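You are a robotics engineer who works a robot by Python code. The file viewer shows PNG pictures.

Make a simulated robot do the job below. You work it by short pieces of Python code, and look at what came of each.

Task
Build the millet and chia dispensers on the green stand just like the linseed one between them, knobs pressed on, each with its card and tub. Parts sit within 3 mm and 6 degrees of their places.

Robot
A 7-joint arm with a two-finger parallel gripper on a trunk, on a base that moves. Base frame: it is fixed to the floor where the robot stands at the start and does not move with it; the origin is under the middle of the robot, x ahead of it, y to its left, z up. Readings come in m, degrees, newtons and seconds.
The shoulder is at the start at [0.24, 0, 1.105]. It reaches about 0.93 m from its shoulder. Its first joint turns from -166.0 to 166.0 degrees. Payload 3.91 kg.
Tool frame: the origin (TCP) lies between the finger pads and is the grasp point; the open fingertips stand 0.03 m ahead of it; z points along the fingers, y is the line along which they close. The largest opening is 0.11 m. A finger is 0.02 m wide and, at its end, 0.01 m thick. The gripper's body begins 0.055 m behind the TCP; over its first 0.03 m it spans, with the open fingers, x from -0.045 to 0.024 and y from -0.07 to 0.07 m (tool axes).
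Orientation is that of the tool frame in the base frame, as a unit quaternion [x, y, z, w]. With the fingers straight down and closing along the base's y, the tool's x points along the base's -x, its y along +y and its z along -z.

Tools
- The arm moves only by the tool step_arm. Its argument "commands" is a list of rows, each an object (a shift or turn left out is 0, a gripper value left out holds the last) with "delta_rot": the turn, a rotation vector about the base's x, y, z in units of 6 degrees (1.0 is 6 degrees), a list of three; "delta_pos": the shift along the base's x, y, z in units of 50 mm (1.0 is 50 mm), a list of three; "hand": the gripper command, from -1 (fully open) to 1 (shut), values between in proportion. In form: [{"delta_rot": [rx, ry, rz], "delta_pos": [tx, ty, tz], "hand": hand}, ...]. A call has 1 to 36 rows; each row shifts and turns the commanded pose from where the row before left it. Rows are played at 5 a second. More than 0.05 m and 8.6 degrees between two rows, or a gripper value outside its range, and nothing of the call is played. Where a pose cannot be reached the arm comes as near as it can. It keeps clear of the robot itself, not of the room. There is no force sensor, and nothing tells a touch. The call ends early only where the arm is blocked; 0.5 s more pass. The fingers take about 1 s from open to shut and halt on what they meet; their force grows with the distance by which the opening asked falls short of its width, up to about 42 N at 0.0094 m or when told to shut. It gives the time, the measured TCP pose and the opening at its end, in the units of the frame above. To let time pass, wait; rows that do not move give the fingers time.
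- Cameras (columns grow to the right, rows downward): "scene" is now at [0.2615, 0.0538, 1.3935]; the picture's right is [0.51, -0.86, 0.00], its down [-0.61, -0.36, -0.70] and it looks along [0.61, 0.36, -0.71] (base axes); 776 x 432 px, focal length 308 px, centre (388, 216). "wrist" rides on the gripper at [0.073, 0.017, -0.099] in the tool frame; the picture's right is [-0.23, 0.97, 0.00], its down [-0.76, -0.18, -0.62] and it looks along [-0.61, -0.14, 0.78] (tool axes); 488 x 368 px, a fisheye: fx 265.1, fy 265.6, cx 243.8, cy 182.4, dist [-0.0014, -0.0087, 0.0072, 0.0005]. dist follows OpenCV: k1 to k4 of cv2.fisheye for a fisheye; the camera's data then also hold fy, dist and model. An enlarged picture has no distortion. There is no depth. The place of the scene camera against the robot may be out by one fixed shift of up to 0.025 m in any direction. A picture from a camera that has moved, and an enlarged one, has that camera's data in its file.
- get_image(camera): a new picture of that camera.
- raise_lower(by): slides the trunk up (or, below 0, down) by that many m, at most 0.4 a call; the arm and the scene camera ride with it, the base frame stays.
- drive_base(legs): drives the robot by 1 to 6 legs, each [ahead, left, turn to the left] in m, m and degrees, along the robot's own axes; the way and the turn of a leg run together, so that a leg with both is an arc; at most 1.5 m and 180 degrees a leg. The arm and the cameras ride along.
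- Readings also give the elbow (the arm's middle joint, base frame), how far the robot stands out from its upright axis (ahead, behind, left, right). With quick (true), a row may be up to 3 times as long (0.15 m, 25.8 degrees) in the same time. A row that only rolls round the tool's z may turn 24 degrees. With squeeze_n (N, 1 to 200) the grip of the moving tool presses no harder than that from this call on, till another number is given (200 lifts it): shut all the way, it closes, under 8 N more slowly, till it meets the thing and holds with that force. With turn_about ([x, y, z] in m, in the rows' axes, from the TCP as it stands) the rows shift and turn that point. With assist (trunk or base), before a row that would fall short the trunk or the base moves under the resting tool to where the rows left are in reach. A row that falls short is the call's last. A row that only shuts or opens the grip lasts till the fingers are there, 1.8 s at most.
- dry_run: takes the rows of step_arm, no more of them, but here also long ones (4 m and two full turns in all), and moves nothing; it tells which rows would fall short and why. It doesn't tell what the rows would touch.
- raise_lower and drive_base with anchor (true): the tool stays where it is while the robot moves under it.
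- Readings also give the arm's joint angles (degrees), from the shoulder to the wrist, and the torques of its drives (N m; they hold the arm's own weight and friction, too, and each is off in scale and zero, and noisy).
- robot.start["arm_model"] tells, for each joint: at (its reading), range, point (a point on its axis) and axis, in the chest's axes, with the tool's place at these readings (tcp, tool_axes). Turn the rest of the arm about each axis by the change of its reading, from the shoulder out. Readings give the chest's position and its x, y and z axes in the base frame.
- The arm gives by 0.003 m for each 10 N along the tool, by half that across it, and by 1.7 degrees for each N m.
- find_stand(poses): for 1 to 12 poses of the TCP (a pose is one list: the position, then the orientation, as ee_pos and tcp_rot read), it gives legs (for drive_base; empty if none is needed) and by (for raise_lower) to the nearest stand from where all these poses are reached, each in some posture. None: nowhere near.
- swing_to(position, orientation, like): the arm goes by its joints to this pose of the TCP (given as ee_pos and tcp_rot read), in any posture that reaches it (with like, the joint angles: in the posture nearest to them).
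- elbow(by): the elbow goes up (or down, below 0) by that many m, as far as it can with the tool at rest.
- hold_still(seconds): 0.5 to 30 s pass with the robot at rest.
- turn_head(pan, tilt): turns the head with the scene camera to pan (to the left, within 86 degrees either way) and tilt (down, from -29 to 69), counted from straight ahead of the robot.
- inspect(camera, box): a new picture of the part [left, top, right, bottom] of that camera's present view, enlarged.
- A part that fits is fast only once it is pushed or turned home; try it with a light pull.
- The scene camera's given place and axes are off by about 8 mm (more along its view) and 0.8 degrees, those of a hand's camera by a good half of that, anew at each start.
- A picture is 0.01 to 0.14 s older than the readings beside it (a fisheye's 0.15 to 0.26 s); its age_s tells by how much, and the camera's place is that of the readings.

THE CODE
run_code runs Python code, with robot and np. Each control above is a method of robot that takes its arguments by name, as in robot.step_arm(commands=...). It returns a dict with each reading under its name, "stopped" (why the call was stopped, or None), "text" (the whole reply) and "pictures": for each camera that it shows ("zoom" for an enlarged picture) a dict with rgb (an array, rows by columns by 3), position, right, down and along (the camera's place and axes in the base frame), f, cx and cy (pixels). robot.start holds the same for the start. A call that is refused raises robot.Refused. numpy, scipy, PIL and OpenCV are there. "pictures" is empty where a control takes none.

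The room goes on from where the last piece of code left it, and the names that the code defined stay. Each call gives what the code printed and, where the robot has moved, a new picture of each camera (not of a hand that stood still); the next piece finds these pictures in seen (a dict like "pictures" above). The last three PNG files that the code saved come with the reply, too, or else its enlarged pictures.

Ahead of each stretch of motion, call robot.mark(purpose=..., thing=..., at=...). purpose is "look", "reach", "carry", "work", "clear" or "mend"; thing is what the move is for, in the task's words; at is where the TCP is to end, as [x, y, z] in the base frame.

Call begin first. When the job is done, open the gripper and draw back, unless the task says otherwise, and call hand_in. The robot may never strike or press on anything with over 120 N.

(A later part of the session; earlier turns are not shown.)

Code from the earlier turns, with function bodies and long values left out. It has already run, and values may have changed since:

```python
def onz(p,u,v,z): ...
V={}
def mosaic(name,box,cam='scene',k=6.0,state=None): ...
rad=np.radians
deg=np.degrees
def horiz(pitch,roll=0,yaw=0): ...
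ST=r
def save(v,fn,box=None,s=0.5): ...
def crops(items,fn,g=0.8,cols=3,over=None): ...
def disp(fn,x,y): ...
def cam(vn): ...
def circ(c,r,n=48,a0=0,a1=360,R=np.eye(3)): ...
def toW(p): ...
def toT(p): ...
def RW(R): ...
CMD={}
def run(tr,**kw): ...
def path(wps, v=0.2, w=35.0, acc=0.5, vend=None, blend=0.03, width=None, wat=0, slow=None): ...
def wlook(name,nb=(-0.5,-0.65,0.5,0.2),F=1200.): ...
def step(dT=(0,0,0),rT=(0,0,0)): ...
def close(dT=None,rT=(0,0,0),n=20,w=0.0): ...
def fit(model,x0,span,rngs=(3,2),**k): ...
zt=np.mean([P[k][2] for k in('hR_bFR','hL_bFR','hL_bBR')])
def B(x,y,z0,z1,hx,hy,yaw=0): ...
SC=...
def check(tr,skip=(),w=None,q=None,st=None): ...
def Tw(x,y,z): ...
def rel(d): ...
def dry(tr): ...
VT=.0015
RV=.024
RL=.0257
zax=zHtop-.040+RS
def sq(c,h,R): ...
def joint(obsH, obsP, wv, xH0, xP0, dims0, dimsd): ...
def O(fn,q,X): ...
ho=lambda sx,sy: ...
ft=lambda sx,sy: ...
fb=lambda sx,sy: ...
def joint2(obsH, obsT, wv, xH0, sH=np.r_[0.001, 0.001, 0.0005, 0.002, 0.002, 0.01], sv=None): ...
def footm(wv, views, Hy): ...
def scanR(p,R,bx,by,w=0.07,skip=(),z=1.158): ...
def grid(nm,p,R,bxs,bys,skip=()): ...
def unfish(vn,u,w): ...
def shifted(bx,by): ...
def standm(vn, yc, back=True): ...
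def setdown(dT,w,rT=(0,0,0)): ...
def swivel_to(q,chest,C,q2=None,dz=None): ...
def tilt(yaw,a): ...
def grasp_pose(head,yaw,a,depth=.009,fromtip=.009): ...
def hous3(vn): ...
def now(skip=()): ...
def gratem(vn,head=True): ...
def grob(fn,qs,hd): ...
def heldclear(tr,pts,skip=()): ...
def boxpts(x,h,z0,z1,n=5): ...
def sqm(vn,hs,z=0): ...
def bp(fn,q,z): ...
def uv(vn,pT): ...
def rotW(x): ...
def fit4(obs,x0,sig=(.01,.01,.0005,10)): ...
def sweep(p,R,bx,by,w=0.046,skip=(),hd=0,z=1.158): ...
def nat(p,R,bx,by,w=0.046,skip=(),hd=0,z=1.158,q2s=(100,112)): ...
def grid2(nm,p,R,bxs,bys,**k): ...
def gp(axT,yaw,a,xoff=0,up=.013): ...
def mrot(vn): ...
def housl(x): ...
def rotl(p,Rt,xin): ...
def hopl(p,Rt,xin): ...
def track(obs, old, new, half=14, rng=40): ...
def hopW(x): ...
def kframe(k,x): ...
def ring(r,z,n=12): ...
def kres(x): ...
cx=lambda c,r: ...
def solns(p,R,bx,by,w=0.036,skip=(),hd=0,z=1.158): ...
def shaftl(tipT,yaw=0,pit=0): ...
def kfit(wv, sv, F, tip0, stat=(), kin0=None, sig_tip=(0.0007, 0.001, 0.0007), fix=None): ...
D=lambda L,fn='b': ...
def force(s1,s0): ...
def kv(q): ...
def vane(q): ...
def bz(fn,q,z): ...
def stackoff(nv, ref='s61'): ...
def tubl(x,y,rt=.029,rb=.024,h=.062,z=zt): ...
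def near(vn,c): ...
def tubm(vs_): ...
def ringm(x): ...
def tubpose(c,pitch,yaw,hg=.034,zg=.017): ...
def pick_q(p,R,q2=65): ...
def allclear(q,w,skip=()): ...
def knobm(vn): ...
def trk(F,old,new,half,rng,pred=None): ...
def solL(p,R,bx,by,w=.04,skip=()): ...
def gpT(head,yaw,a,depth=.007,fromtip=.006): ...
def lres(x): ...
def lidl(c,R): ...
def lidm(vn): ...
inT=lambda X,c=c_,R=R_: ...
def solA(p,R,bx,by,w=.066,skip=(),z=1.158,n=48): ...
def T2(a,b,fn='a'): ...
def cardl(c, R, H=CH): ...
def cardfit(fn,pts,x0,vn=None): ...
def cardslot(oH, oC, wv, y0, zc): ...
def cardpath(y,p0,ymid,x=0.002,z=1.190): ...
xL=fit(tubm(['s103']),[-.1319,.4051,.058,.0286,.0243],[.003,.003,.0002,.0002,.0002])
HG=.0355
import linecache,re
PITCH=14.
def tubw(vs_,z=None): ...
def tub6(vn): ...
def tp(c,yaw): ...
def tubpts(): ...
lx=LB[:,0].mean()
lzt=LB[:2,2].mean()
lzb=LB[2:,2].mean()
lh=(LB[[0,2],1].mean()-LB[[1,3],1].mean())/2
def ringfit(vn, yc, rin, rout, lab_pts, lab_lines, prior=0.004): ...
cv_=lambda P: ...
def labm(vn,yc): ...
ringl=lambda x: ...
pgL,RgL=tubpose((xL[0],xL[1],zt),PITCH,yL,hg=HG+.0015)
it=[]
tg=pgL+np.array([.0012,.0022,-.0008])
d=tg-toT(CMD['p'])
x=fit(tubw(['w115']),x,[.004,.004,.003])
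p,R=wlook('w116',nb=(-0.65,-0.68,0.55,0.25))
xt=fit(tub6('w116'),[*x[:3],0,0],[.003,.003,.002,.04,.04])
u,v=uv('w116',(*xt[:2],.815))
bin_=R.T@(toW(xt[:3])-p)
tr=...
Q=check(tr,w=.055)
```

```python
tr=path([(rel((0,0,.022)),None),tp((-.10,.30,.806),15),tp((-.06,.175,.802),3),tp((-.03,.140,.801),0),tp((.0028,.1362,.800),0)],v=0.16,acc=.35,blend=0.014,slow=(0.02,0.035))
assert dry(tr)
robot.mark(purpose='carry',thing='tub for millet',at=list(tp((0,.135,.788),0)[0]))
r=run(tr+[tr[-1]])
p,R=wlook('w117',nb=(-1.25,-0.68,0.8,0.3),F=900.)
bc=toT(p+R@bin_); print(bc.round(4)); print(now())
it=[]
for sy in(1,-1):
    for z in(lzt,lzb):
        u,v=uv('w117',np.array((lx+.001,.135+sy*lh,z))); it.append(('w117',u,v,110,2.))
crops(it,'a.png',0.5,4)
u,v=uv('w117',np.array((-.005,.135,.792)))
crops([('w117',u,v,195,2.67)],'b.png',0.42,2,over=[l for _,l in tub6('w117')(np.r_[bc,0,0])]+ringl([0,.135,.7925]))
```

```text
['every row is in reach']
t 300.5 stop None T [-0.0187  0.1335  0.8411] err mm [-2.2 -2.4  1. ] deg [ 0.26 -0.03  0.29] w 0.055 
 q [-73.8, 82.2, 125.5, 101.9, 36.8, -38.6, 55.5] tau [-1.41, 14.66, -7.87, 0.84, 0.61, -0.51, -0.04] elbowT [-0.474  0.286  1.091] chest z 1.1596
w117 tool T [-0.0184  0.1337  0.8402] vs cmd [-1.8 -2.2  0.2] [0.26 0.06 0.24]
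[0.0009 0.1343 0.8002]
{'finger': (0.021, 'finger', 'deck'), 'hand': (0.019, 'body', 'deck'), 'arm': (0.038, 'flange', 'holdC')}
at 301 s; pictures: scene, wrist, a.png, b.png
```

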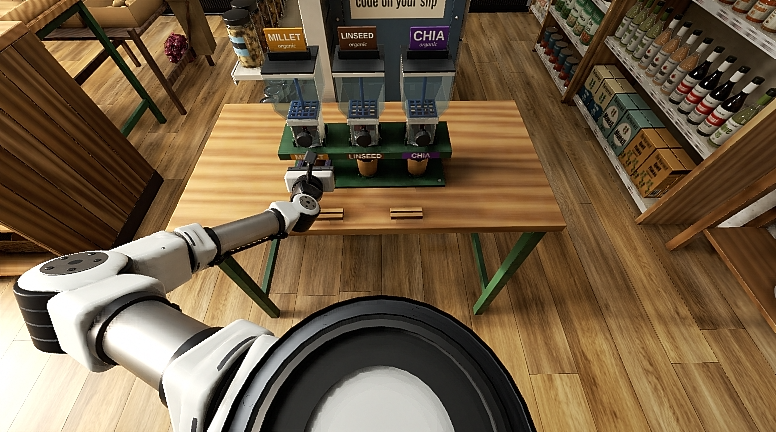

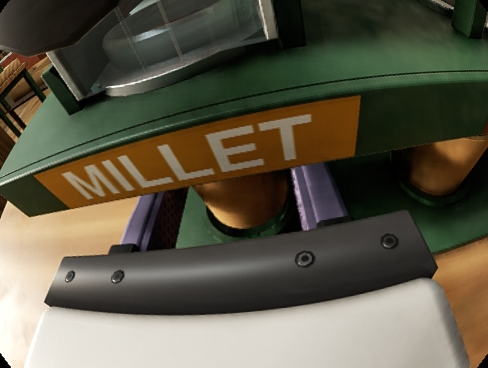

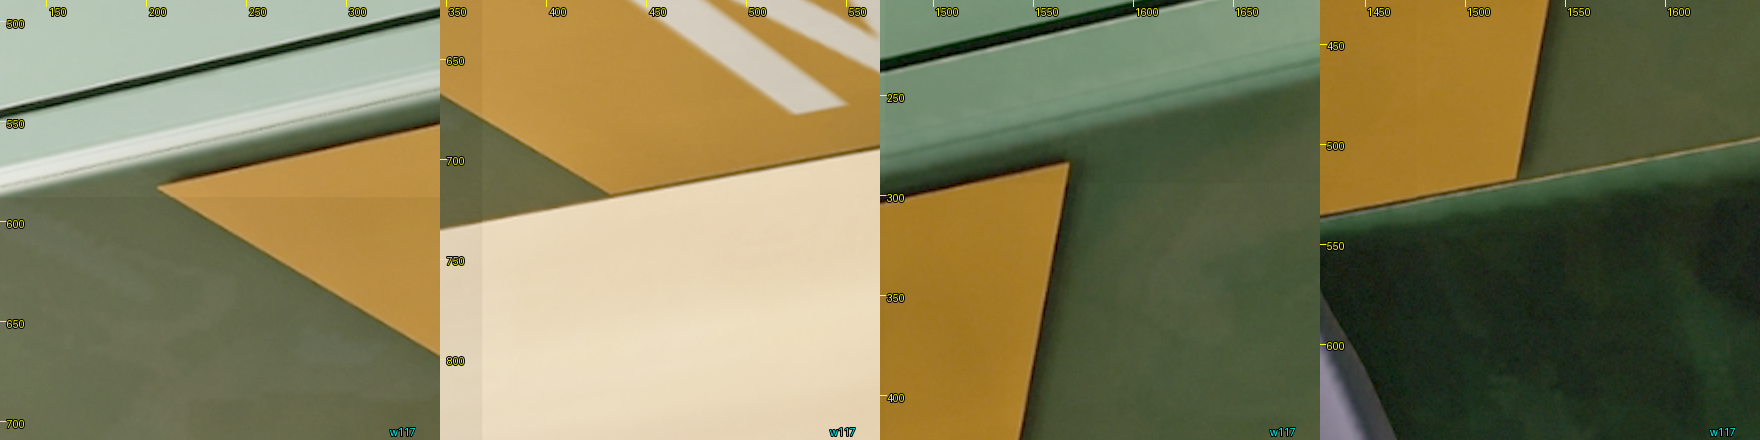

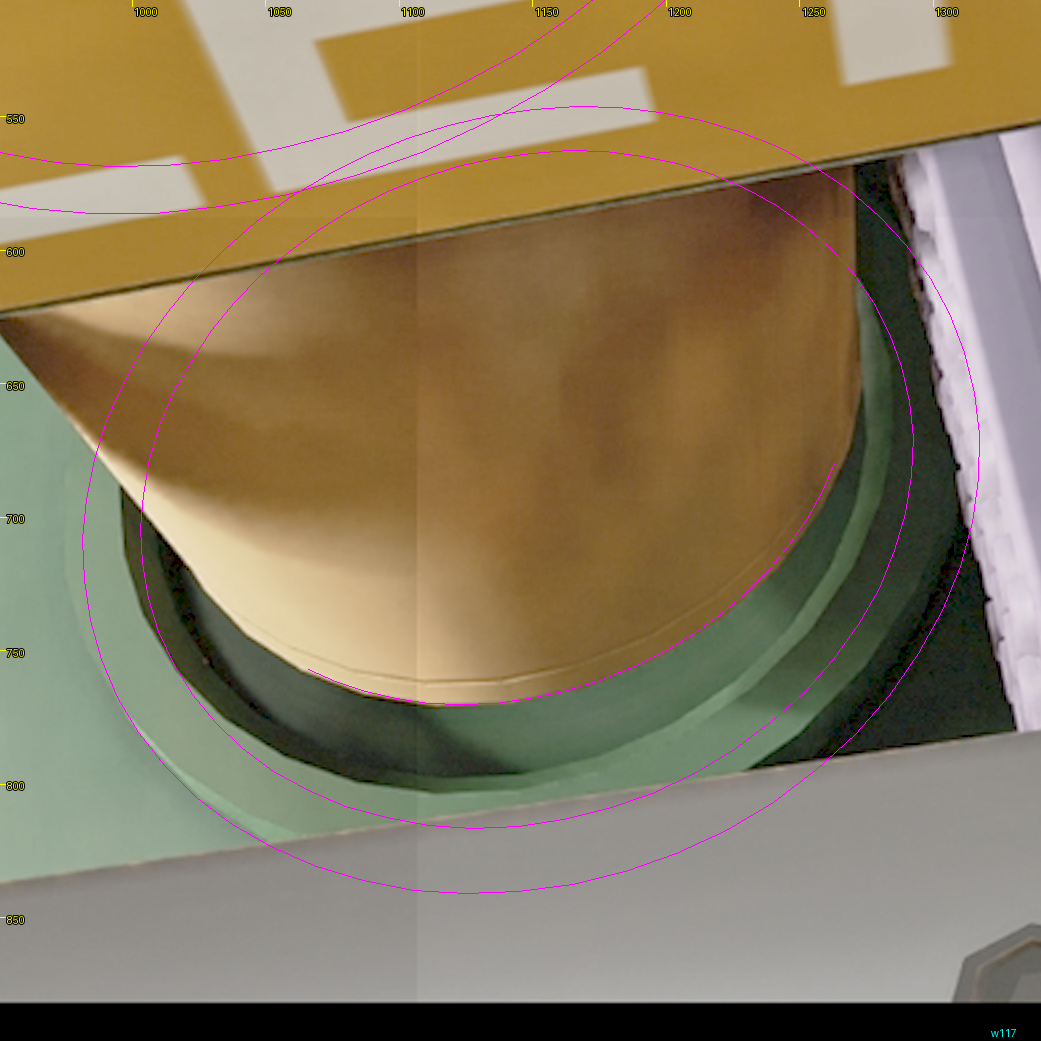

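```python
q=[disp('a',*a)[1] for a in((156,187),(611,195),(1069,162),(1516,178))]
sh=ringfit('w117',.135,[],[],[(q[0],(1,lzt)),(q[1],(1,lzb)),(q[2],(-1,lzt)),(q[3],(-1,lzb))],[])
off=bc-(np.array([0,.135,.788])+sh); print('tub bottom - seat (mm)',(off*1e3).round(1))
crops([('w117',u,v,195,2.)],'b.png',0.42,2,over=ringl(np.array([0,.135,.7925])+sh))
```

```text
shift mm [1.5 0.9 1.8] [-0.03  0.    0.04] 0.0332 
 [-0.2 -0.3  0.3 -0.   0.  -0.1 -0.1  0.5  0.4  0.2  0.4 -0.2  0.   0.2  0. ]
tub bottom - seat (mm) [-0.5 -1.6 10.4]
at 301 s; pictures: b.png
```

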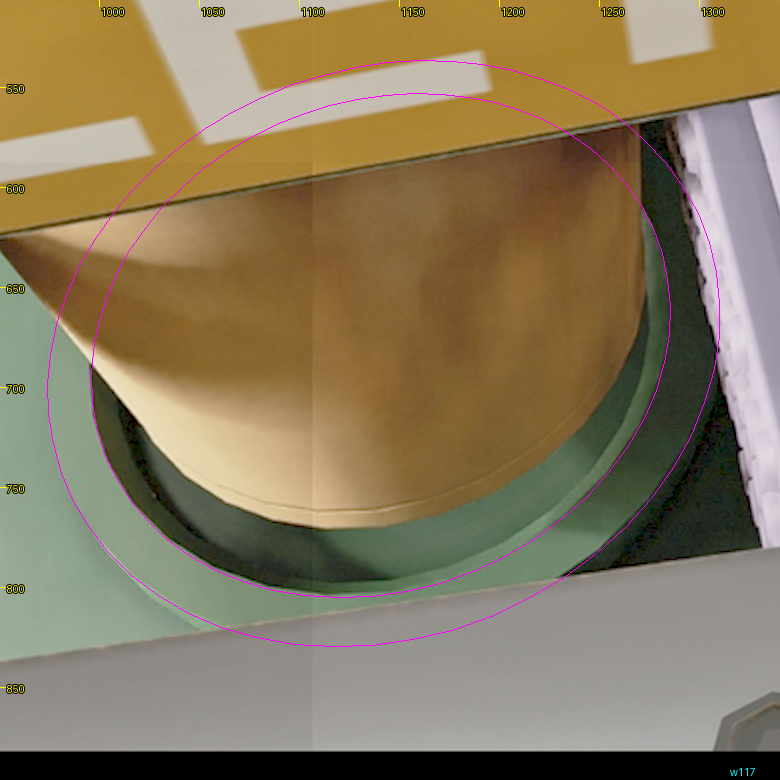

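```python
s0=ST
tr=[step((0.0008,0.0016,-0.003)),step((0.0008,0.0016,-0.0075)),step((0.0008,0.0016,-0.0103))]
r=run(tr+[tr[-1]]); print(force(ST,s0))
p,R=wlook('w118',nb=(-1.25,-0.68,0.8,0.3),F=900.)
bc=toT(p+R@bin_); print(bc.round(4)); print(now())
it=[]
for sy in(1,-1):
    for z in(lzt,lzb):
        u,v=uv('w118',np.array((lx,.135+sy*lh,z))+sh); it.append(('w118',u,v,110,2.))
crops(it,'a.png',0.5,4)
u,v=uv('w118',np.array((-.005,.135,.792)))
crops([('w118',u,v,195,2.3)],'b.png',0.42,2,over=[l for _,l in tub6('w118')(np.r_[bc,0,0])])
```

```text
t 301.5 stop None T [-0.0164  0.1358  0.831 ] err mm [-0.6 -1.7  1.2] deg [0.25 0.04 0.12] w 0.055 
 q [-73.7, 80.8, 125.7, 100.4, 38.3, -38.1, 54.9] tau [-1.34, 15.03, -7.94, 1.05, 0.61, -0.49, -0.08] elbowT [-0.478  0.282  1.087] chest z 1.1596
[-0.4 -0.1  0.5]
w118 tool T [-0.0173  0.1354  0.8295] vs cmd [-1.5 -2.2 -0.2] [0.27 0.14 0.2 ]
[0.002  0.1359 0.7894]
{'finger': (0.021, 'finger', 'ringM'), 'hand': (0.016, 'body', 'holdC'), 'arm': (0.028, 'flange', 'holdC')}
at 302 s; pictures: scene, wrist, a.png, b.png
```

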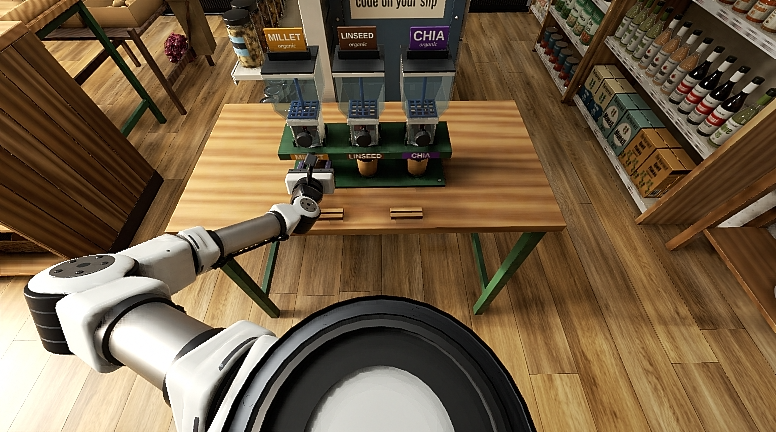

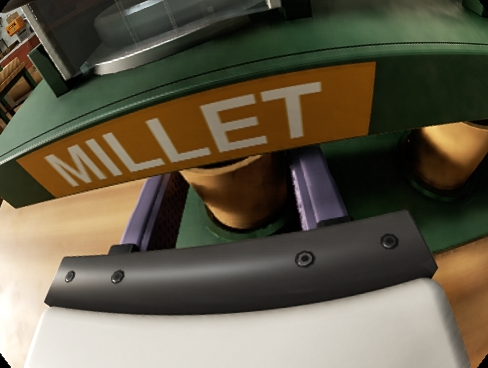

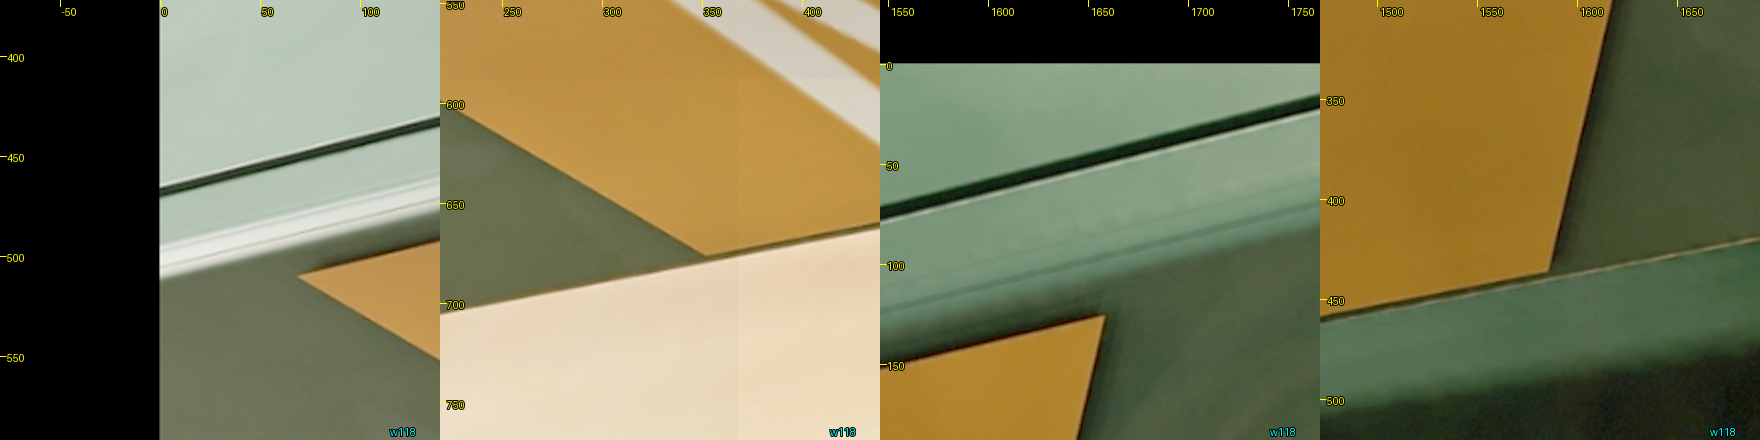

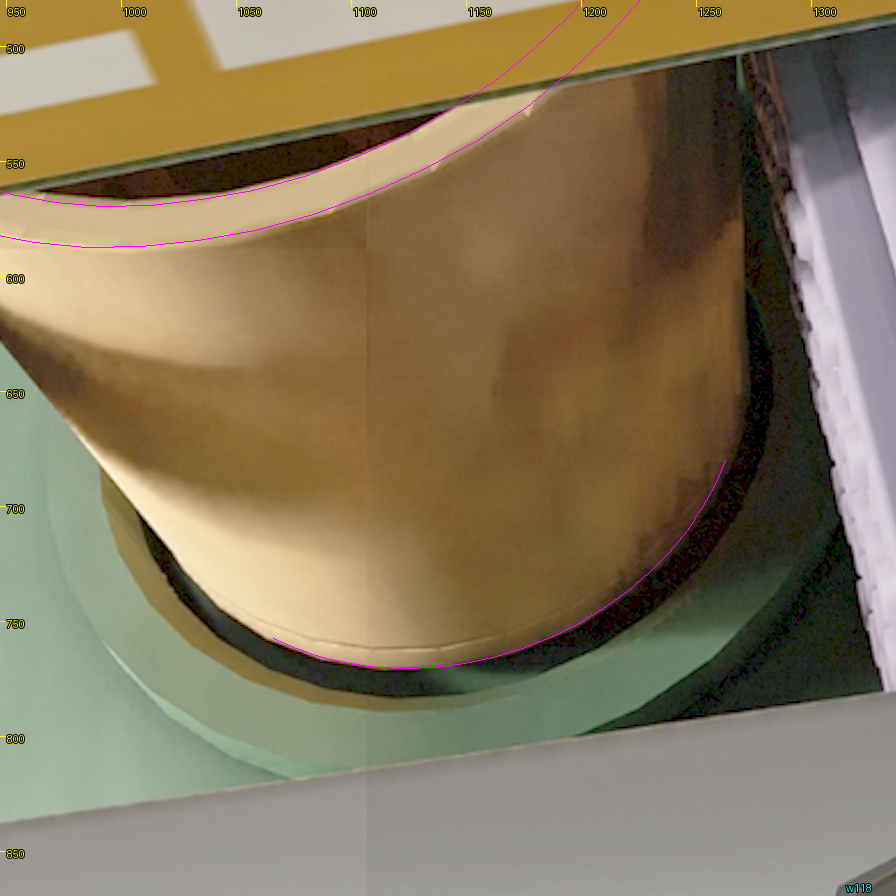

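```python
q=[disp('a',*a)[1] for a in((298,276),(705,255),(1105,316),(1549,271))]
sh=ringfit('w118',.135,[],[],[(q[0],(1,lzt)),(q[1],(1,lzb)),(q[2],(-1,lzt)),(q[3],(-1,lzb))],[])
off=bc-(np.array([0,.135,.788])+sh); print('tub bottom - seat (mm)',(off*1e3).round(1))
assert off[2]<.002 and np.abs(off[:2]).max()<.0015
dz=-max(0.0004,float(off[2]))
robot.mark(purpose='clear',thing='tub for millet',at=list(rel((0,0,dz))))
r=setdown((0,0,dz),0.072)
SC['tubM']=B(0,.135,.788,.846,.027,.027)
tr=path([(rel((-.035,0,.006)),None),(rel((-.085,0.005,.02)),None),(Tw(-.20,0.24,.93),RW(horiz(PITCH+4,180,0)))],v=0.2,w=40,acc=.35,blend=0.02,width=0.10,wat=0.4)
Q=check(tr); dry(tr)
chest=np.array(ST['chest position']); C=np.array(ST['chest axes']).T
print([allclear(q,t[2])[0] for q,t in zip(Q,tr)]); print([(toT(t[0]).round(4).tolist(),t[2]) for t in tr])
```

```text
shift mm [ 1.   0.5 -0.2] [-0.01 -0.    0.02] 0.0332 
 [-0.3 -0.3  0.5  0.1  0.1 -0.2 -0.2  0.4  0.3  0.1 -0.  -0.1 -0.   0.1  0. ]
tub bottom - seat (mm) [0.9 0.4 1.6]
t 302.4 stop None T [-0.0172  0.135   0.8291] err mm [-1.4 -2.5  1. ] deg [0.27 0.04 0.28] w 0.072 
 q [-73.7, 80.5, 125.7, 100.2, 38.6, -38.1, 54.8] tau [-0.85, 15.82, -7.96, 1.24, 0.44, -0.63, 0.03] elbowT [-0.476  0.286  1.079] chest z 1.1596
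9 rows; clear {'finger': (0.006, 'finger', 'tubM', 0), 'hand': (0.013, 'body', 'holdC', 1), 'arm': (0.028, 'flange', 'holdC', 0)} 
 q end [-108.   99.  124.  125.   49.  -23.   45.] limit margin [ 56.  25.  17.  22. 115.  75. 116.]
['every row is in reach']
[(6, 'finger', 'tubM'), (6, 'finger', 'tubM'), (20, 'body', 'holdC'), (35, 'finger', 'deck'), (50, 'finger', 'deck'), (72, 'finger', 'knobM'), (88, 'finger', 'knobM'), (103, 'finger', 'knobM'), (109, 'finger', 'knobM')]
[([-0.0243, 0.1375, 0.8296], 0.072), ([-0.0459, 0.1378, 0.8337], 0.072), ([-0.0798, 0.1404, 0.8423], 0.072), ([-0.1113, 0.1531, 0.857], 0.1), ([-0.1354, 0.1766, 0.8768], 0.1), ([-0.1595, 0.2002, 0.8966], 0.1), ([-0.1811, 0.2214, 0.9144], 0.1), ([-0.1947, 0.2348, 0.9256], 0.1), ([-0.2, 0.24, 0.93], 0.1)]
at 302 s; pictures: scene, wrist
```

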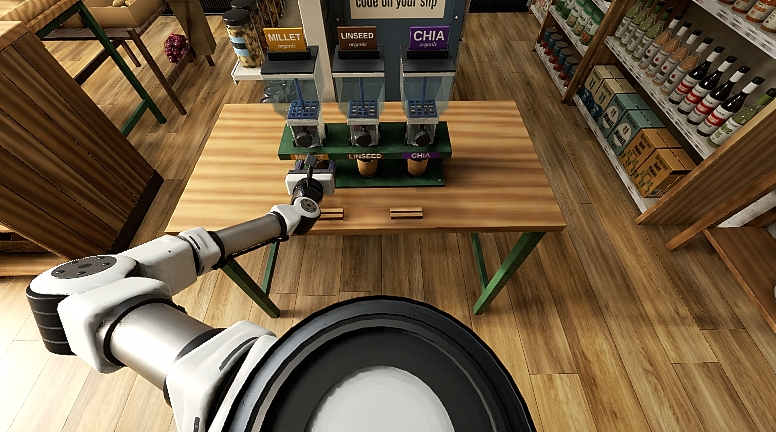

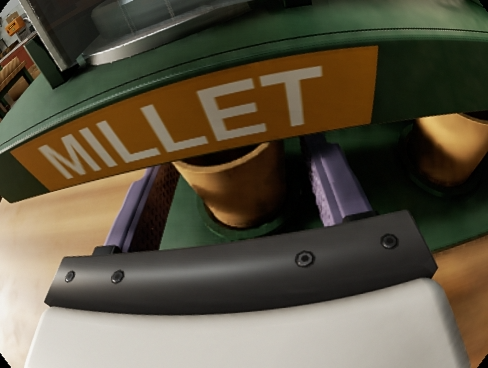

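```python
robot.mark(purpose='clear',thing='tub for millet',at=list(Tw(-.20,.24,.93)))
r=run(tr+[tr[-1]])
mosaic('s120',(250,12,470,228),state=ST); save(V['s120'],'a.png',s=1.3)
```

```text
t 304.8 stop None T [-0.2001  0.2364  0.9301] err mm [-0.1 -3.6  0.1] deg [ 0.06 -0.06  0.21] w 0.0998 
 q [-107.6, 100.4, 124.9, 126.3, 48.7, -24.7, 45.0] tau [-1.13, 12.51, -6.69, 0.36, 0.32, -0.79, 0.02] elbowT [-0.681  0.309  1.204] chest z 1.1584
at 305 s; pictures: scene, wrist, a.png
```

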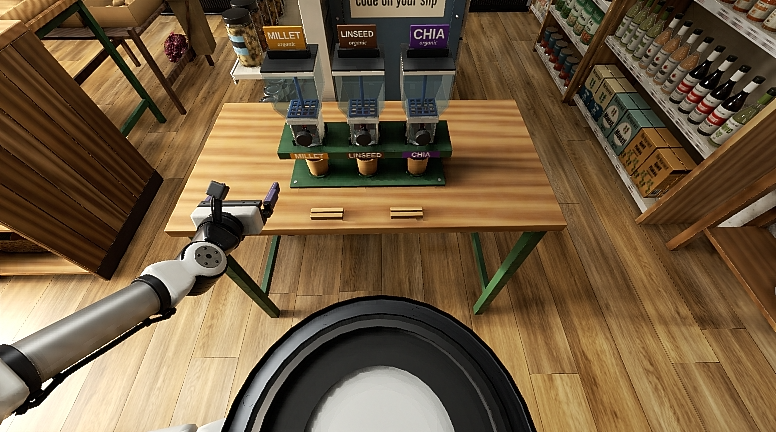

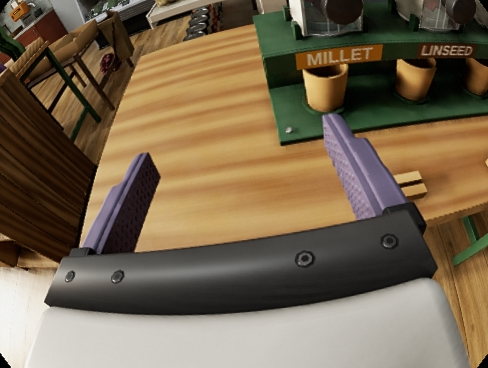

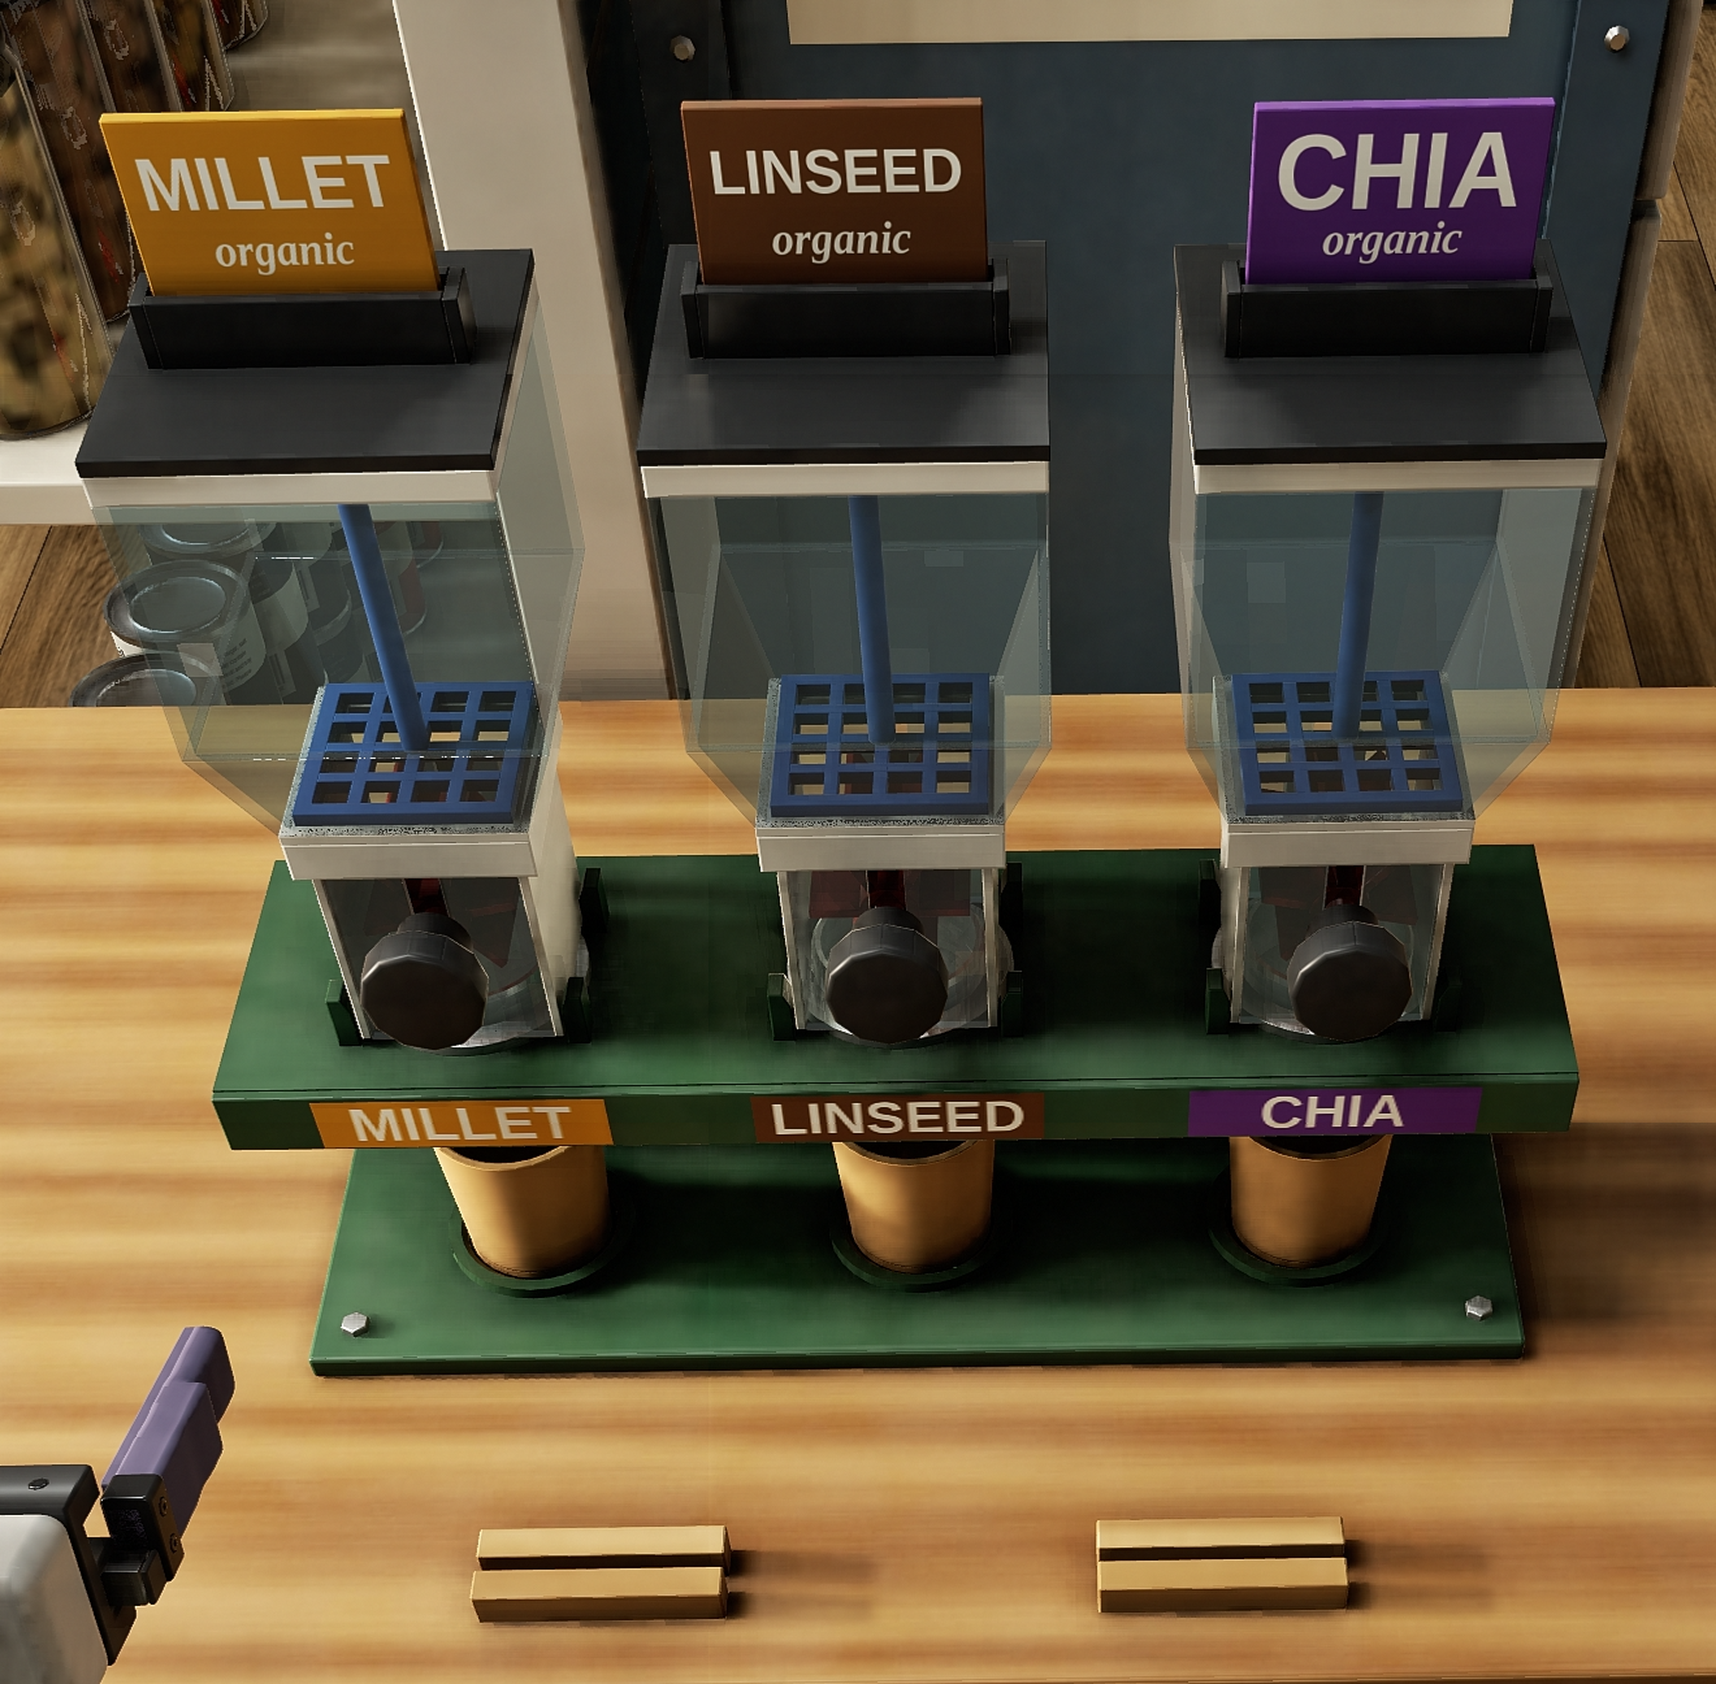

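```python
def bpz(q,z): return toT(onz(cam('s120'),q[0]/1.3,q[1]/1.3,z))[:2]
F_={'card':(1.159,[[(102,124),(404,119)],[(683,110),(982,106)],[(1255,111),(1556,106)]]),
    'lid':(1.1048,[[(77,463),(493,456)],[(637,450),(1049,444)],[(1196,451),(1607,443)]]),
    'grate':(0.99,[[(293,815),(513,811)],[(772,806),(990,803)],[(1246,803),(1463,799)]]),
    'hopper foot':(0.985,[[(279,838),(531,832)],[(757,829),(1004,825)],[(1226,825),(1474,821)]])}
for k,(z,P) in F_.items():
    c=[np.mean([bpz(q,z) for q in p_],0) for p_ in P]; a=[deg(np.arctan2(*(bpz(p_[0],z)-bpz(p_[1],z)))) for p_ in P]
    print(k,'millet',((c[0]-c[1]-[0,.135])*1e3).round(1),round(a[1]-a[0],1),'chia',((c[2]-c[1]+[0,.135])*1e3).round(1),round(a[1]-a[2],1))
for y in(.135,0,-.135):
    m=lambda x:[('s120',toW(circ([x[0],x[1],.846],r_,n=24,a0=near('s120',x)-40,a1=near('s120',x)+40))) for r_ in(.0288,.0261)]
    xx=fit(m,[0,y],[.003,.003])
it=[]
for y in(.135,0,-.135):
    u,v=uv('s120',(-.01,y,.945)); it.append(('s120',u,v,130,2.3))
crops(it,'a.png',0.45,3)
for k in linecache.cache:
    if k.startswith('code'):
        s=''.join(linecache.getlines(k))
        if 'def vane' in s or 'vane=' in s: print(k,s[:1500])
```

```text
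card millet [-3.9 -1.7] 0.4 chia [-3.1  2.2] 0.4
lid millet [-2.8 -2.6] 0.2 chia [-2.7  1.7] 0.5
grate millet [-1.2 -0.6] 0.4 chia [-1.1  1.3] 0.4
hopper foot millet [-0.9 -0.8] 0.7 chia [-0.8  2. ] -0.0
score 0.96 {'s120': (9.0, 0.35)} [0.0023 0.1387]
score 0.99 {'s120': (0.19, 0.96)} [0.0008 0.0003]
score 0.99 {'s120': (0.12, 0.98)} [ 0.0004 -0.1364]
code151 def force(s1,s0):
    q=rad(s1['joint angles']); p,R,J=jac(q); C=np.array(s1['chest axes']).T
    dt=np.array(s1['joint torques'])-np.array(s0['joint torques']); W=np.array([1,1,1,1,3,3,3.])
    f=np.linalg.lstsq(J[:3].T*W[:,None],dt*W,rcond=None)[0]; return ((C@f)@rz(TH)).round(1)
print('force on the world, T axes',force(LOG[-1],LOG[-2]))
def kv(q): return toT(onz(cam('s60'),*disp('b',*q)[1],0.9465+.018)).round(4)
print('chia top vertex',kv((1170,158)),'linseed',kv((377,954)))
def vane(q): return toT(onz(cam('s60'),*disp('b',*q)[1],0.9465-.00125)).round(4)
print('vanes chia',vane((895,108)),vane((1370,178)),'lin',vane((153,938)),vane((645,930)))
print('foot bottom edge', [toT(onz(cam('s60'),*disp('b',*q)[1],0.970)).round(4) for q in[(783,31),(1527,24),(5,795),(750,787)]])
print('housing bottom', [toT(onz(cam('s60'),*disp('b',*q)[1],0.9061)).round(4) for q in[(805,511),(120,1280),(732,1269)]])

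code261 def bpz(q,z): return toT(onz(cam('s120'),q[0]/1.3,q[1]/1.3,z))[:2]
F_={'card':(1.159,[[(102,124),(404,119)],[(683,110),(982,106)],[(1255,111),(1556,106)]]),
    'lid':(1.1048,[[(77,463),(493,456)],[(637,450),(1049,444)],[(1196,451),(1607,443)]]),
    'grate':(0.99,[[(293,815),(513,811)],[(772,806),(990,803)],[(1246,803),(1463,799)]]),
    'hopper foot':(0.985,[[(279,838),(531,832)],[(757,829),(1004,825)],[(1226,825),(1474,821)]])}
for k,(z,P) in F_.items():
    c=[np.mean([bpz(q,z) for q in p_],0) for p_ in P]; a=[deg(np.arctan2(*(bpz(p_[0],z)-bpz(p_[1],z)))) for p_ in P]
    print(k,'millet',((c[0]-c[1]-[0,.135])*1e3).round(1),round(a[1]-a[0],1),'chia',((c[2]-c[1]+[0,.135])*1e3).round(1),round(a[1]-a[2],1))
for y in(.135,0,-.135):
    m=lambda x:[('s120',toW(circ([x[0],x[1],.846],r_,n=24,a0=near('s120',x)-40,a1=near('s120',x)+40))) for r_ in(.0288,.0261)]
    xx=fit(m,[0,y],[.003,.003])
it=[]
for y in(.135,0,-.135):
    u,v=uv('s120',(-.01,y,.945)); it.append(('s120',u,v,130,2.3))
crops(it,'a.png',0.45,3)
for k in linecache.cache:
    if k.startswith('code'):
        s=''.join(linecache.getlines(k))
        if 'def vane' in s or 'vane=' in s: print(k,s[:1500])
at 305 s; pictures: a.png
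```

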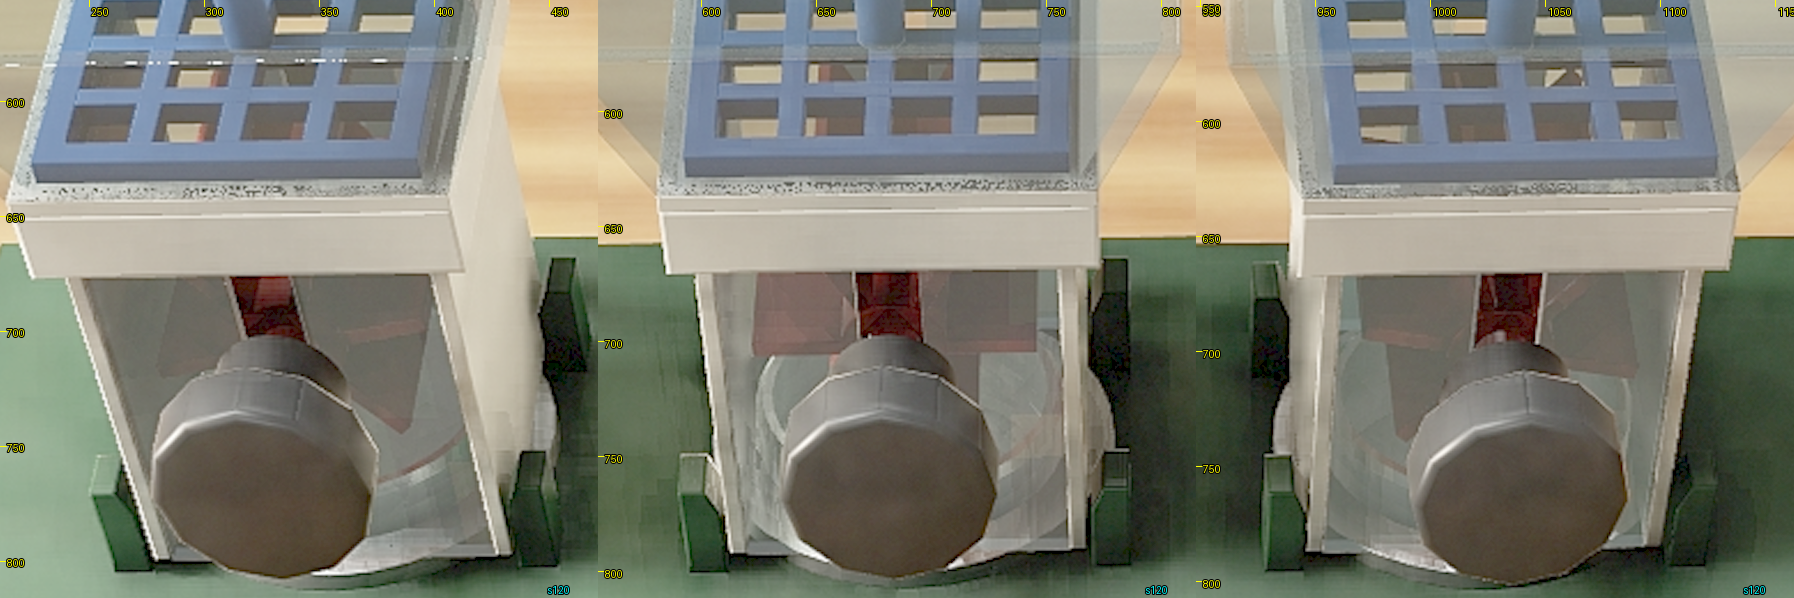

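```python
it=[]
for vn,h in(('s83',42),('s120',30)):
    for y in(.135,0,-.135):
        for s in(1,-1):
            u,v=uv(vn,(-.049,y+s*.049,1.098)); it.append((vn,u,v,h,150/h))
crops(it,'a.png',0.55,6)
it=[]
for vn,h in(('s83',42),('s120',30)):
    for y in(.135,0,-.135):
        for s in(1,-1):
            u,v=uv(vn,(.049,y+s*.049,1.102)); it.append((vn,u,v,h,150/h))
crops(it,'b.png',0.55,6)
```

```text
at 305 s; pictures: a.png, b.png
```

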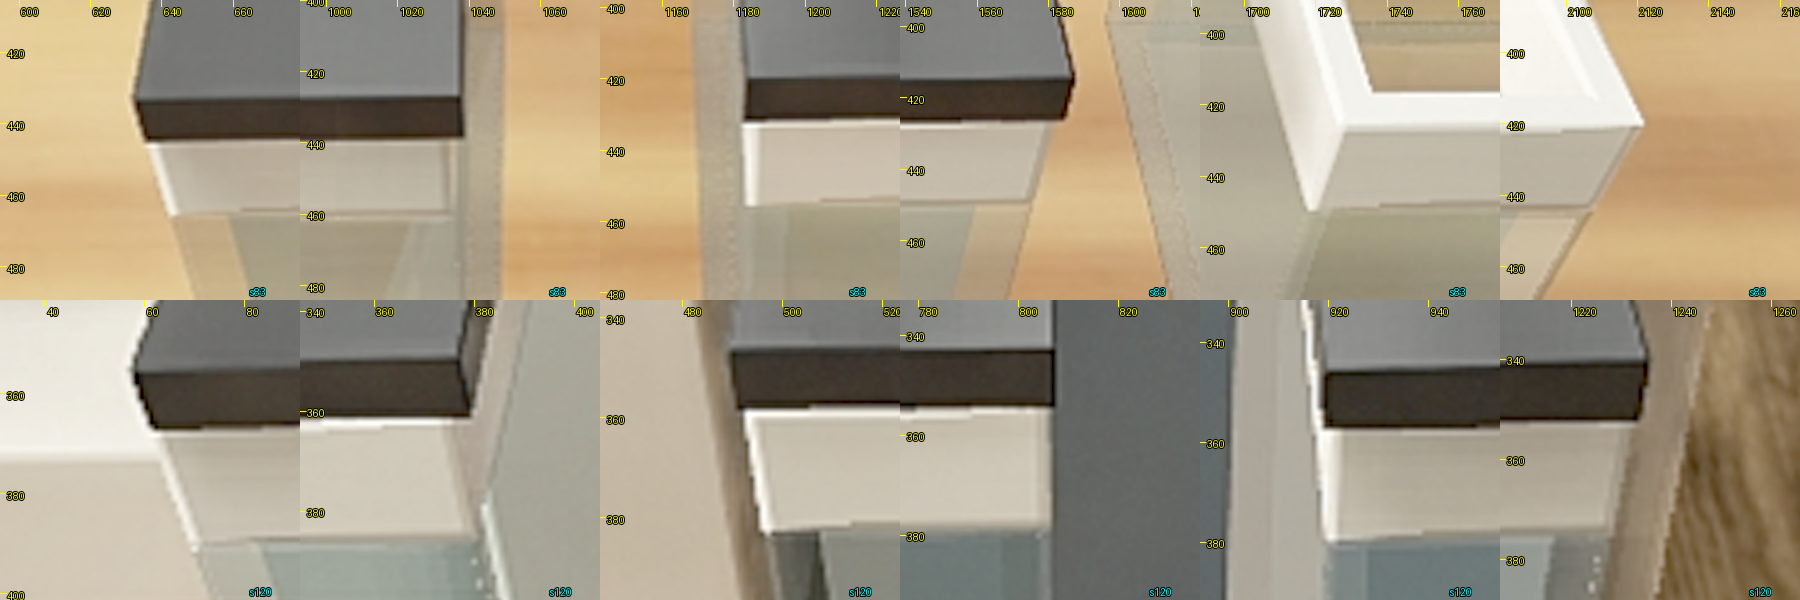

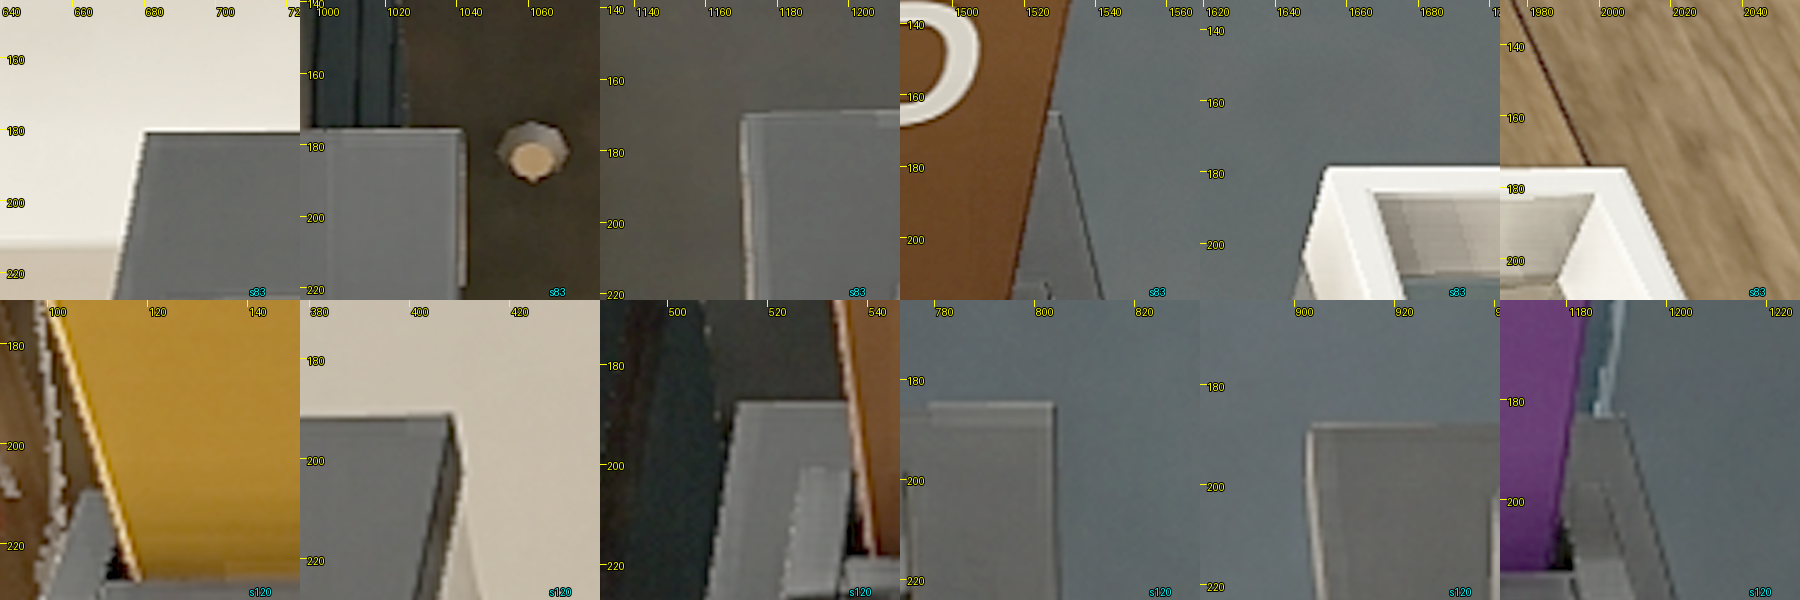

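```python
print('lid front top: millet'); m1=T2((133,99),(132,372)); m2=T2((462,96),(461,358))
print('linseed'); l1=T2((745,78),(729,348)); l2=T2((1075,76),(1055,348))
print('rim band bottom: millet'); a1=T2((170,216),(190,541)); a2=T2((452,212),(474,537))
print('linseed'); b1=T2((745,205),(760,532)); b2=T2((1032,201),(1050,528))
print('chia'); c1=T2((1310,211),(1323,542)); c2=T2((1592,206),(1613,531))
print('lid back: millet R',T2((461,128),(452,413),'b'),'lin L',T2((744,114),(738,401),'b'),'lin R',T2((1058,111),(1054,403),'b'))
print('millet lid - lin',(((m1+m2)-(l1+l2))/2-[0,.135,0])*1e3); print('millet rim',(((a1+a2)-(b1+b2))/2-[0,.135,0])*1e3,'chia rim',(((c1+c2)-(b1+b2))/2+[0,.135,0])*1e3)
print('vs nominal: lin rim',(b1+b2)/2,'millet',(a1+a2)/2,'chia',(c1+c2)/2)
```

```text
lid front top: millet
[-0.049   0.1838  1.1029] [[1.3, -0.7], [-1.0, 0.5]]
[-0.0495  0.0845  1.1039] [[1.8, -1.4], [-1.4, 1.1]]
linseed
[-0.0487  0.0494  1.1044] [[0.2, -0.2], [-0.2, 0.2]]
[-0.0488 -0.0494  1.1045] [[-0.1, 0.1], [0.1, -0.1]]
rim band bottom: millet
[-0.049   0.1838  1.0919] [[0.7, -0.4], [-0.6, 0.3]]
[-0.0484  0.086   1.0918] [[0.7, -0.5], [-0.5, 0.4]]
linseed
[-0.0485  0.0492  1.0923] [[-0.1, 0.1], [0.1, -0.1]]
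[-0.0482 -0.049   1.0924] [[-0.1, 0.1], [0.1, -0.1]]
chia
[-0.0489 -0.0847  1.092 ] [[-0.5, 0.5], [0.4, -0.5]]
[-0.0483 -0.1827  1.0922] [[0.2, -0.2], [-0.1, 0.2]]
[0.047  0.085  1.1054] [[-0.0, 0.0], [0.0, -0.0]]
[0.0494 0.0495 1.105 ] [[0.2, -0.2], [-0.1, 0.1]]
[ 0.0503 -0.0493  1.1045] [[-0.1, 0.1], [0.1, -0.1]]
lid back: millet R [0.04698972 0.08499762 1.10541134] lin L [0.04935145 0.04946192 1.10503343] lin R [ 0.05033153 -0.04934134  1.10450295]
millet lid - lin [-0.53532717 -0.8723073  -1.05641204]
millet rim [-0.36575813 -0.26205548 -0.53248811] chia rim [-0.29341006  1.17198574 -0.22740447]
vs nominal: lin rim [-0.04833416  0.00013263  1.09234645] millet [-0.04869992  0.13487058  1.09181396] chia [-0.04862757 -0.13369538  1.09211904]
at 305 s; pictures: none, as the robot has not moved
```

```python
print(RV,RL,VT,zax)
def vanes(y,ang,x0=0.):
    L=[]
    for k in range(6):
        a=rad(ang+60*k); d=np.array([0,np.cos(a),np.sin(a)]); c=np.array([x0,y,zax])
        L.append(toW(np.array([c+[-RL,0,0]+d*.008,c+[-RL,0,0]+d*RV,c+[RL,0,0]+d*RV])))
    return L
# average several enlarged pictures to lower the grain, then show redness
acc=[]
for i in range(3):
    mosaic('s121',(280,112,445,155),state=ST); acc.append(V['s121']['rgb'].astype(float))
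im=np.mean(acc,0); red=np.clip((im[...,0]-im[...,1])/(im.sum(2)/3+8)*260+70,0,255)
V['s121']['rgb']=np.clip(im*2.2,0,255).astype(np.uint8); V['s122']=dict(V['s121']); V['s122']['rgb']=np.repeat(red[...,None],3,2).astype(np.uint8)
it=[]
for vn in('s121','s122'):
    for y in(.135,0,-.135):
        u,v=uv(vn,(-.015,y,.945)); it.append((vn,u,v,85,3.5))
crops(it,'a.png',0.8,3,over=vanes(0,0))
```

```text
0.024 0.0257 0.0015 0.9450482426815107
at 305 s; pictures: a.png
```

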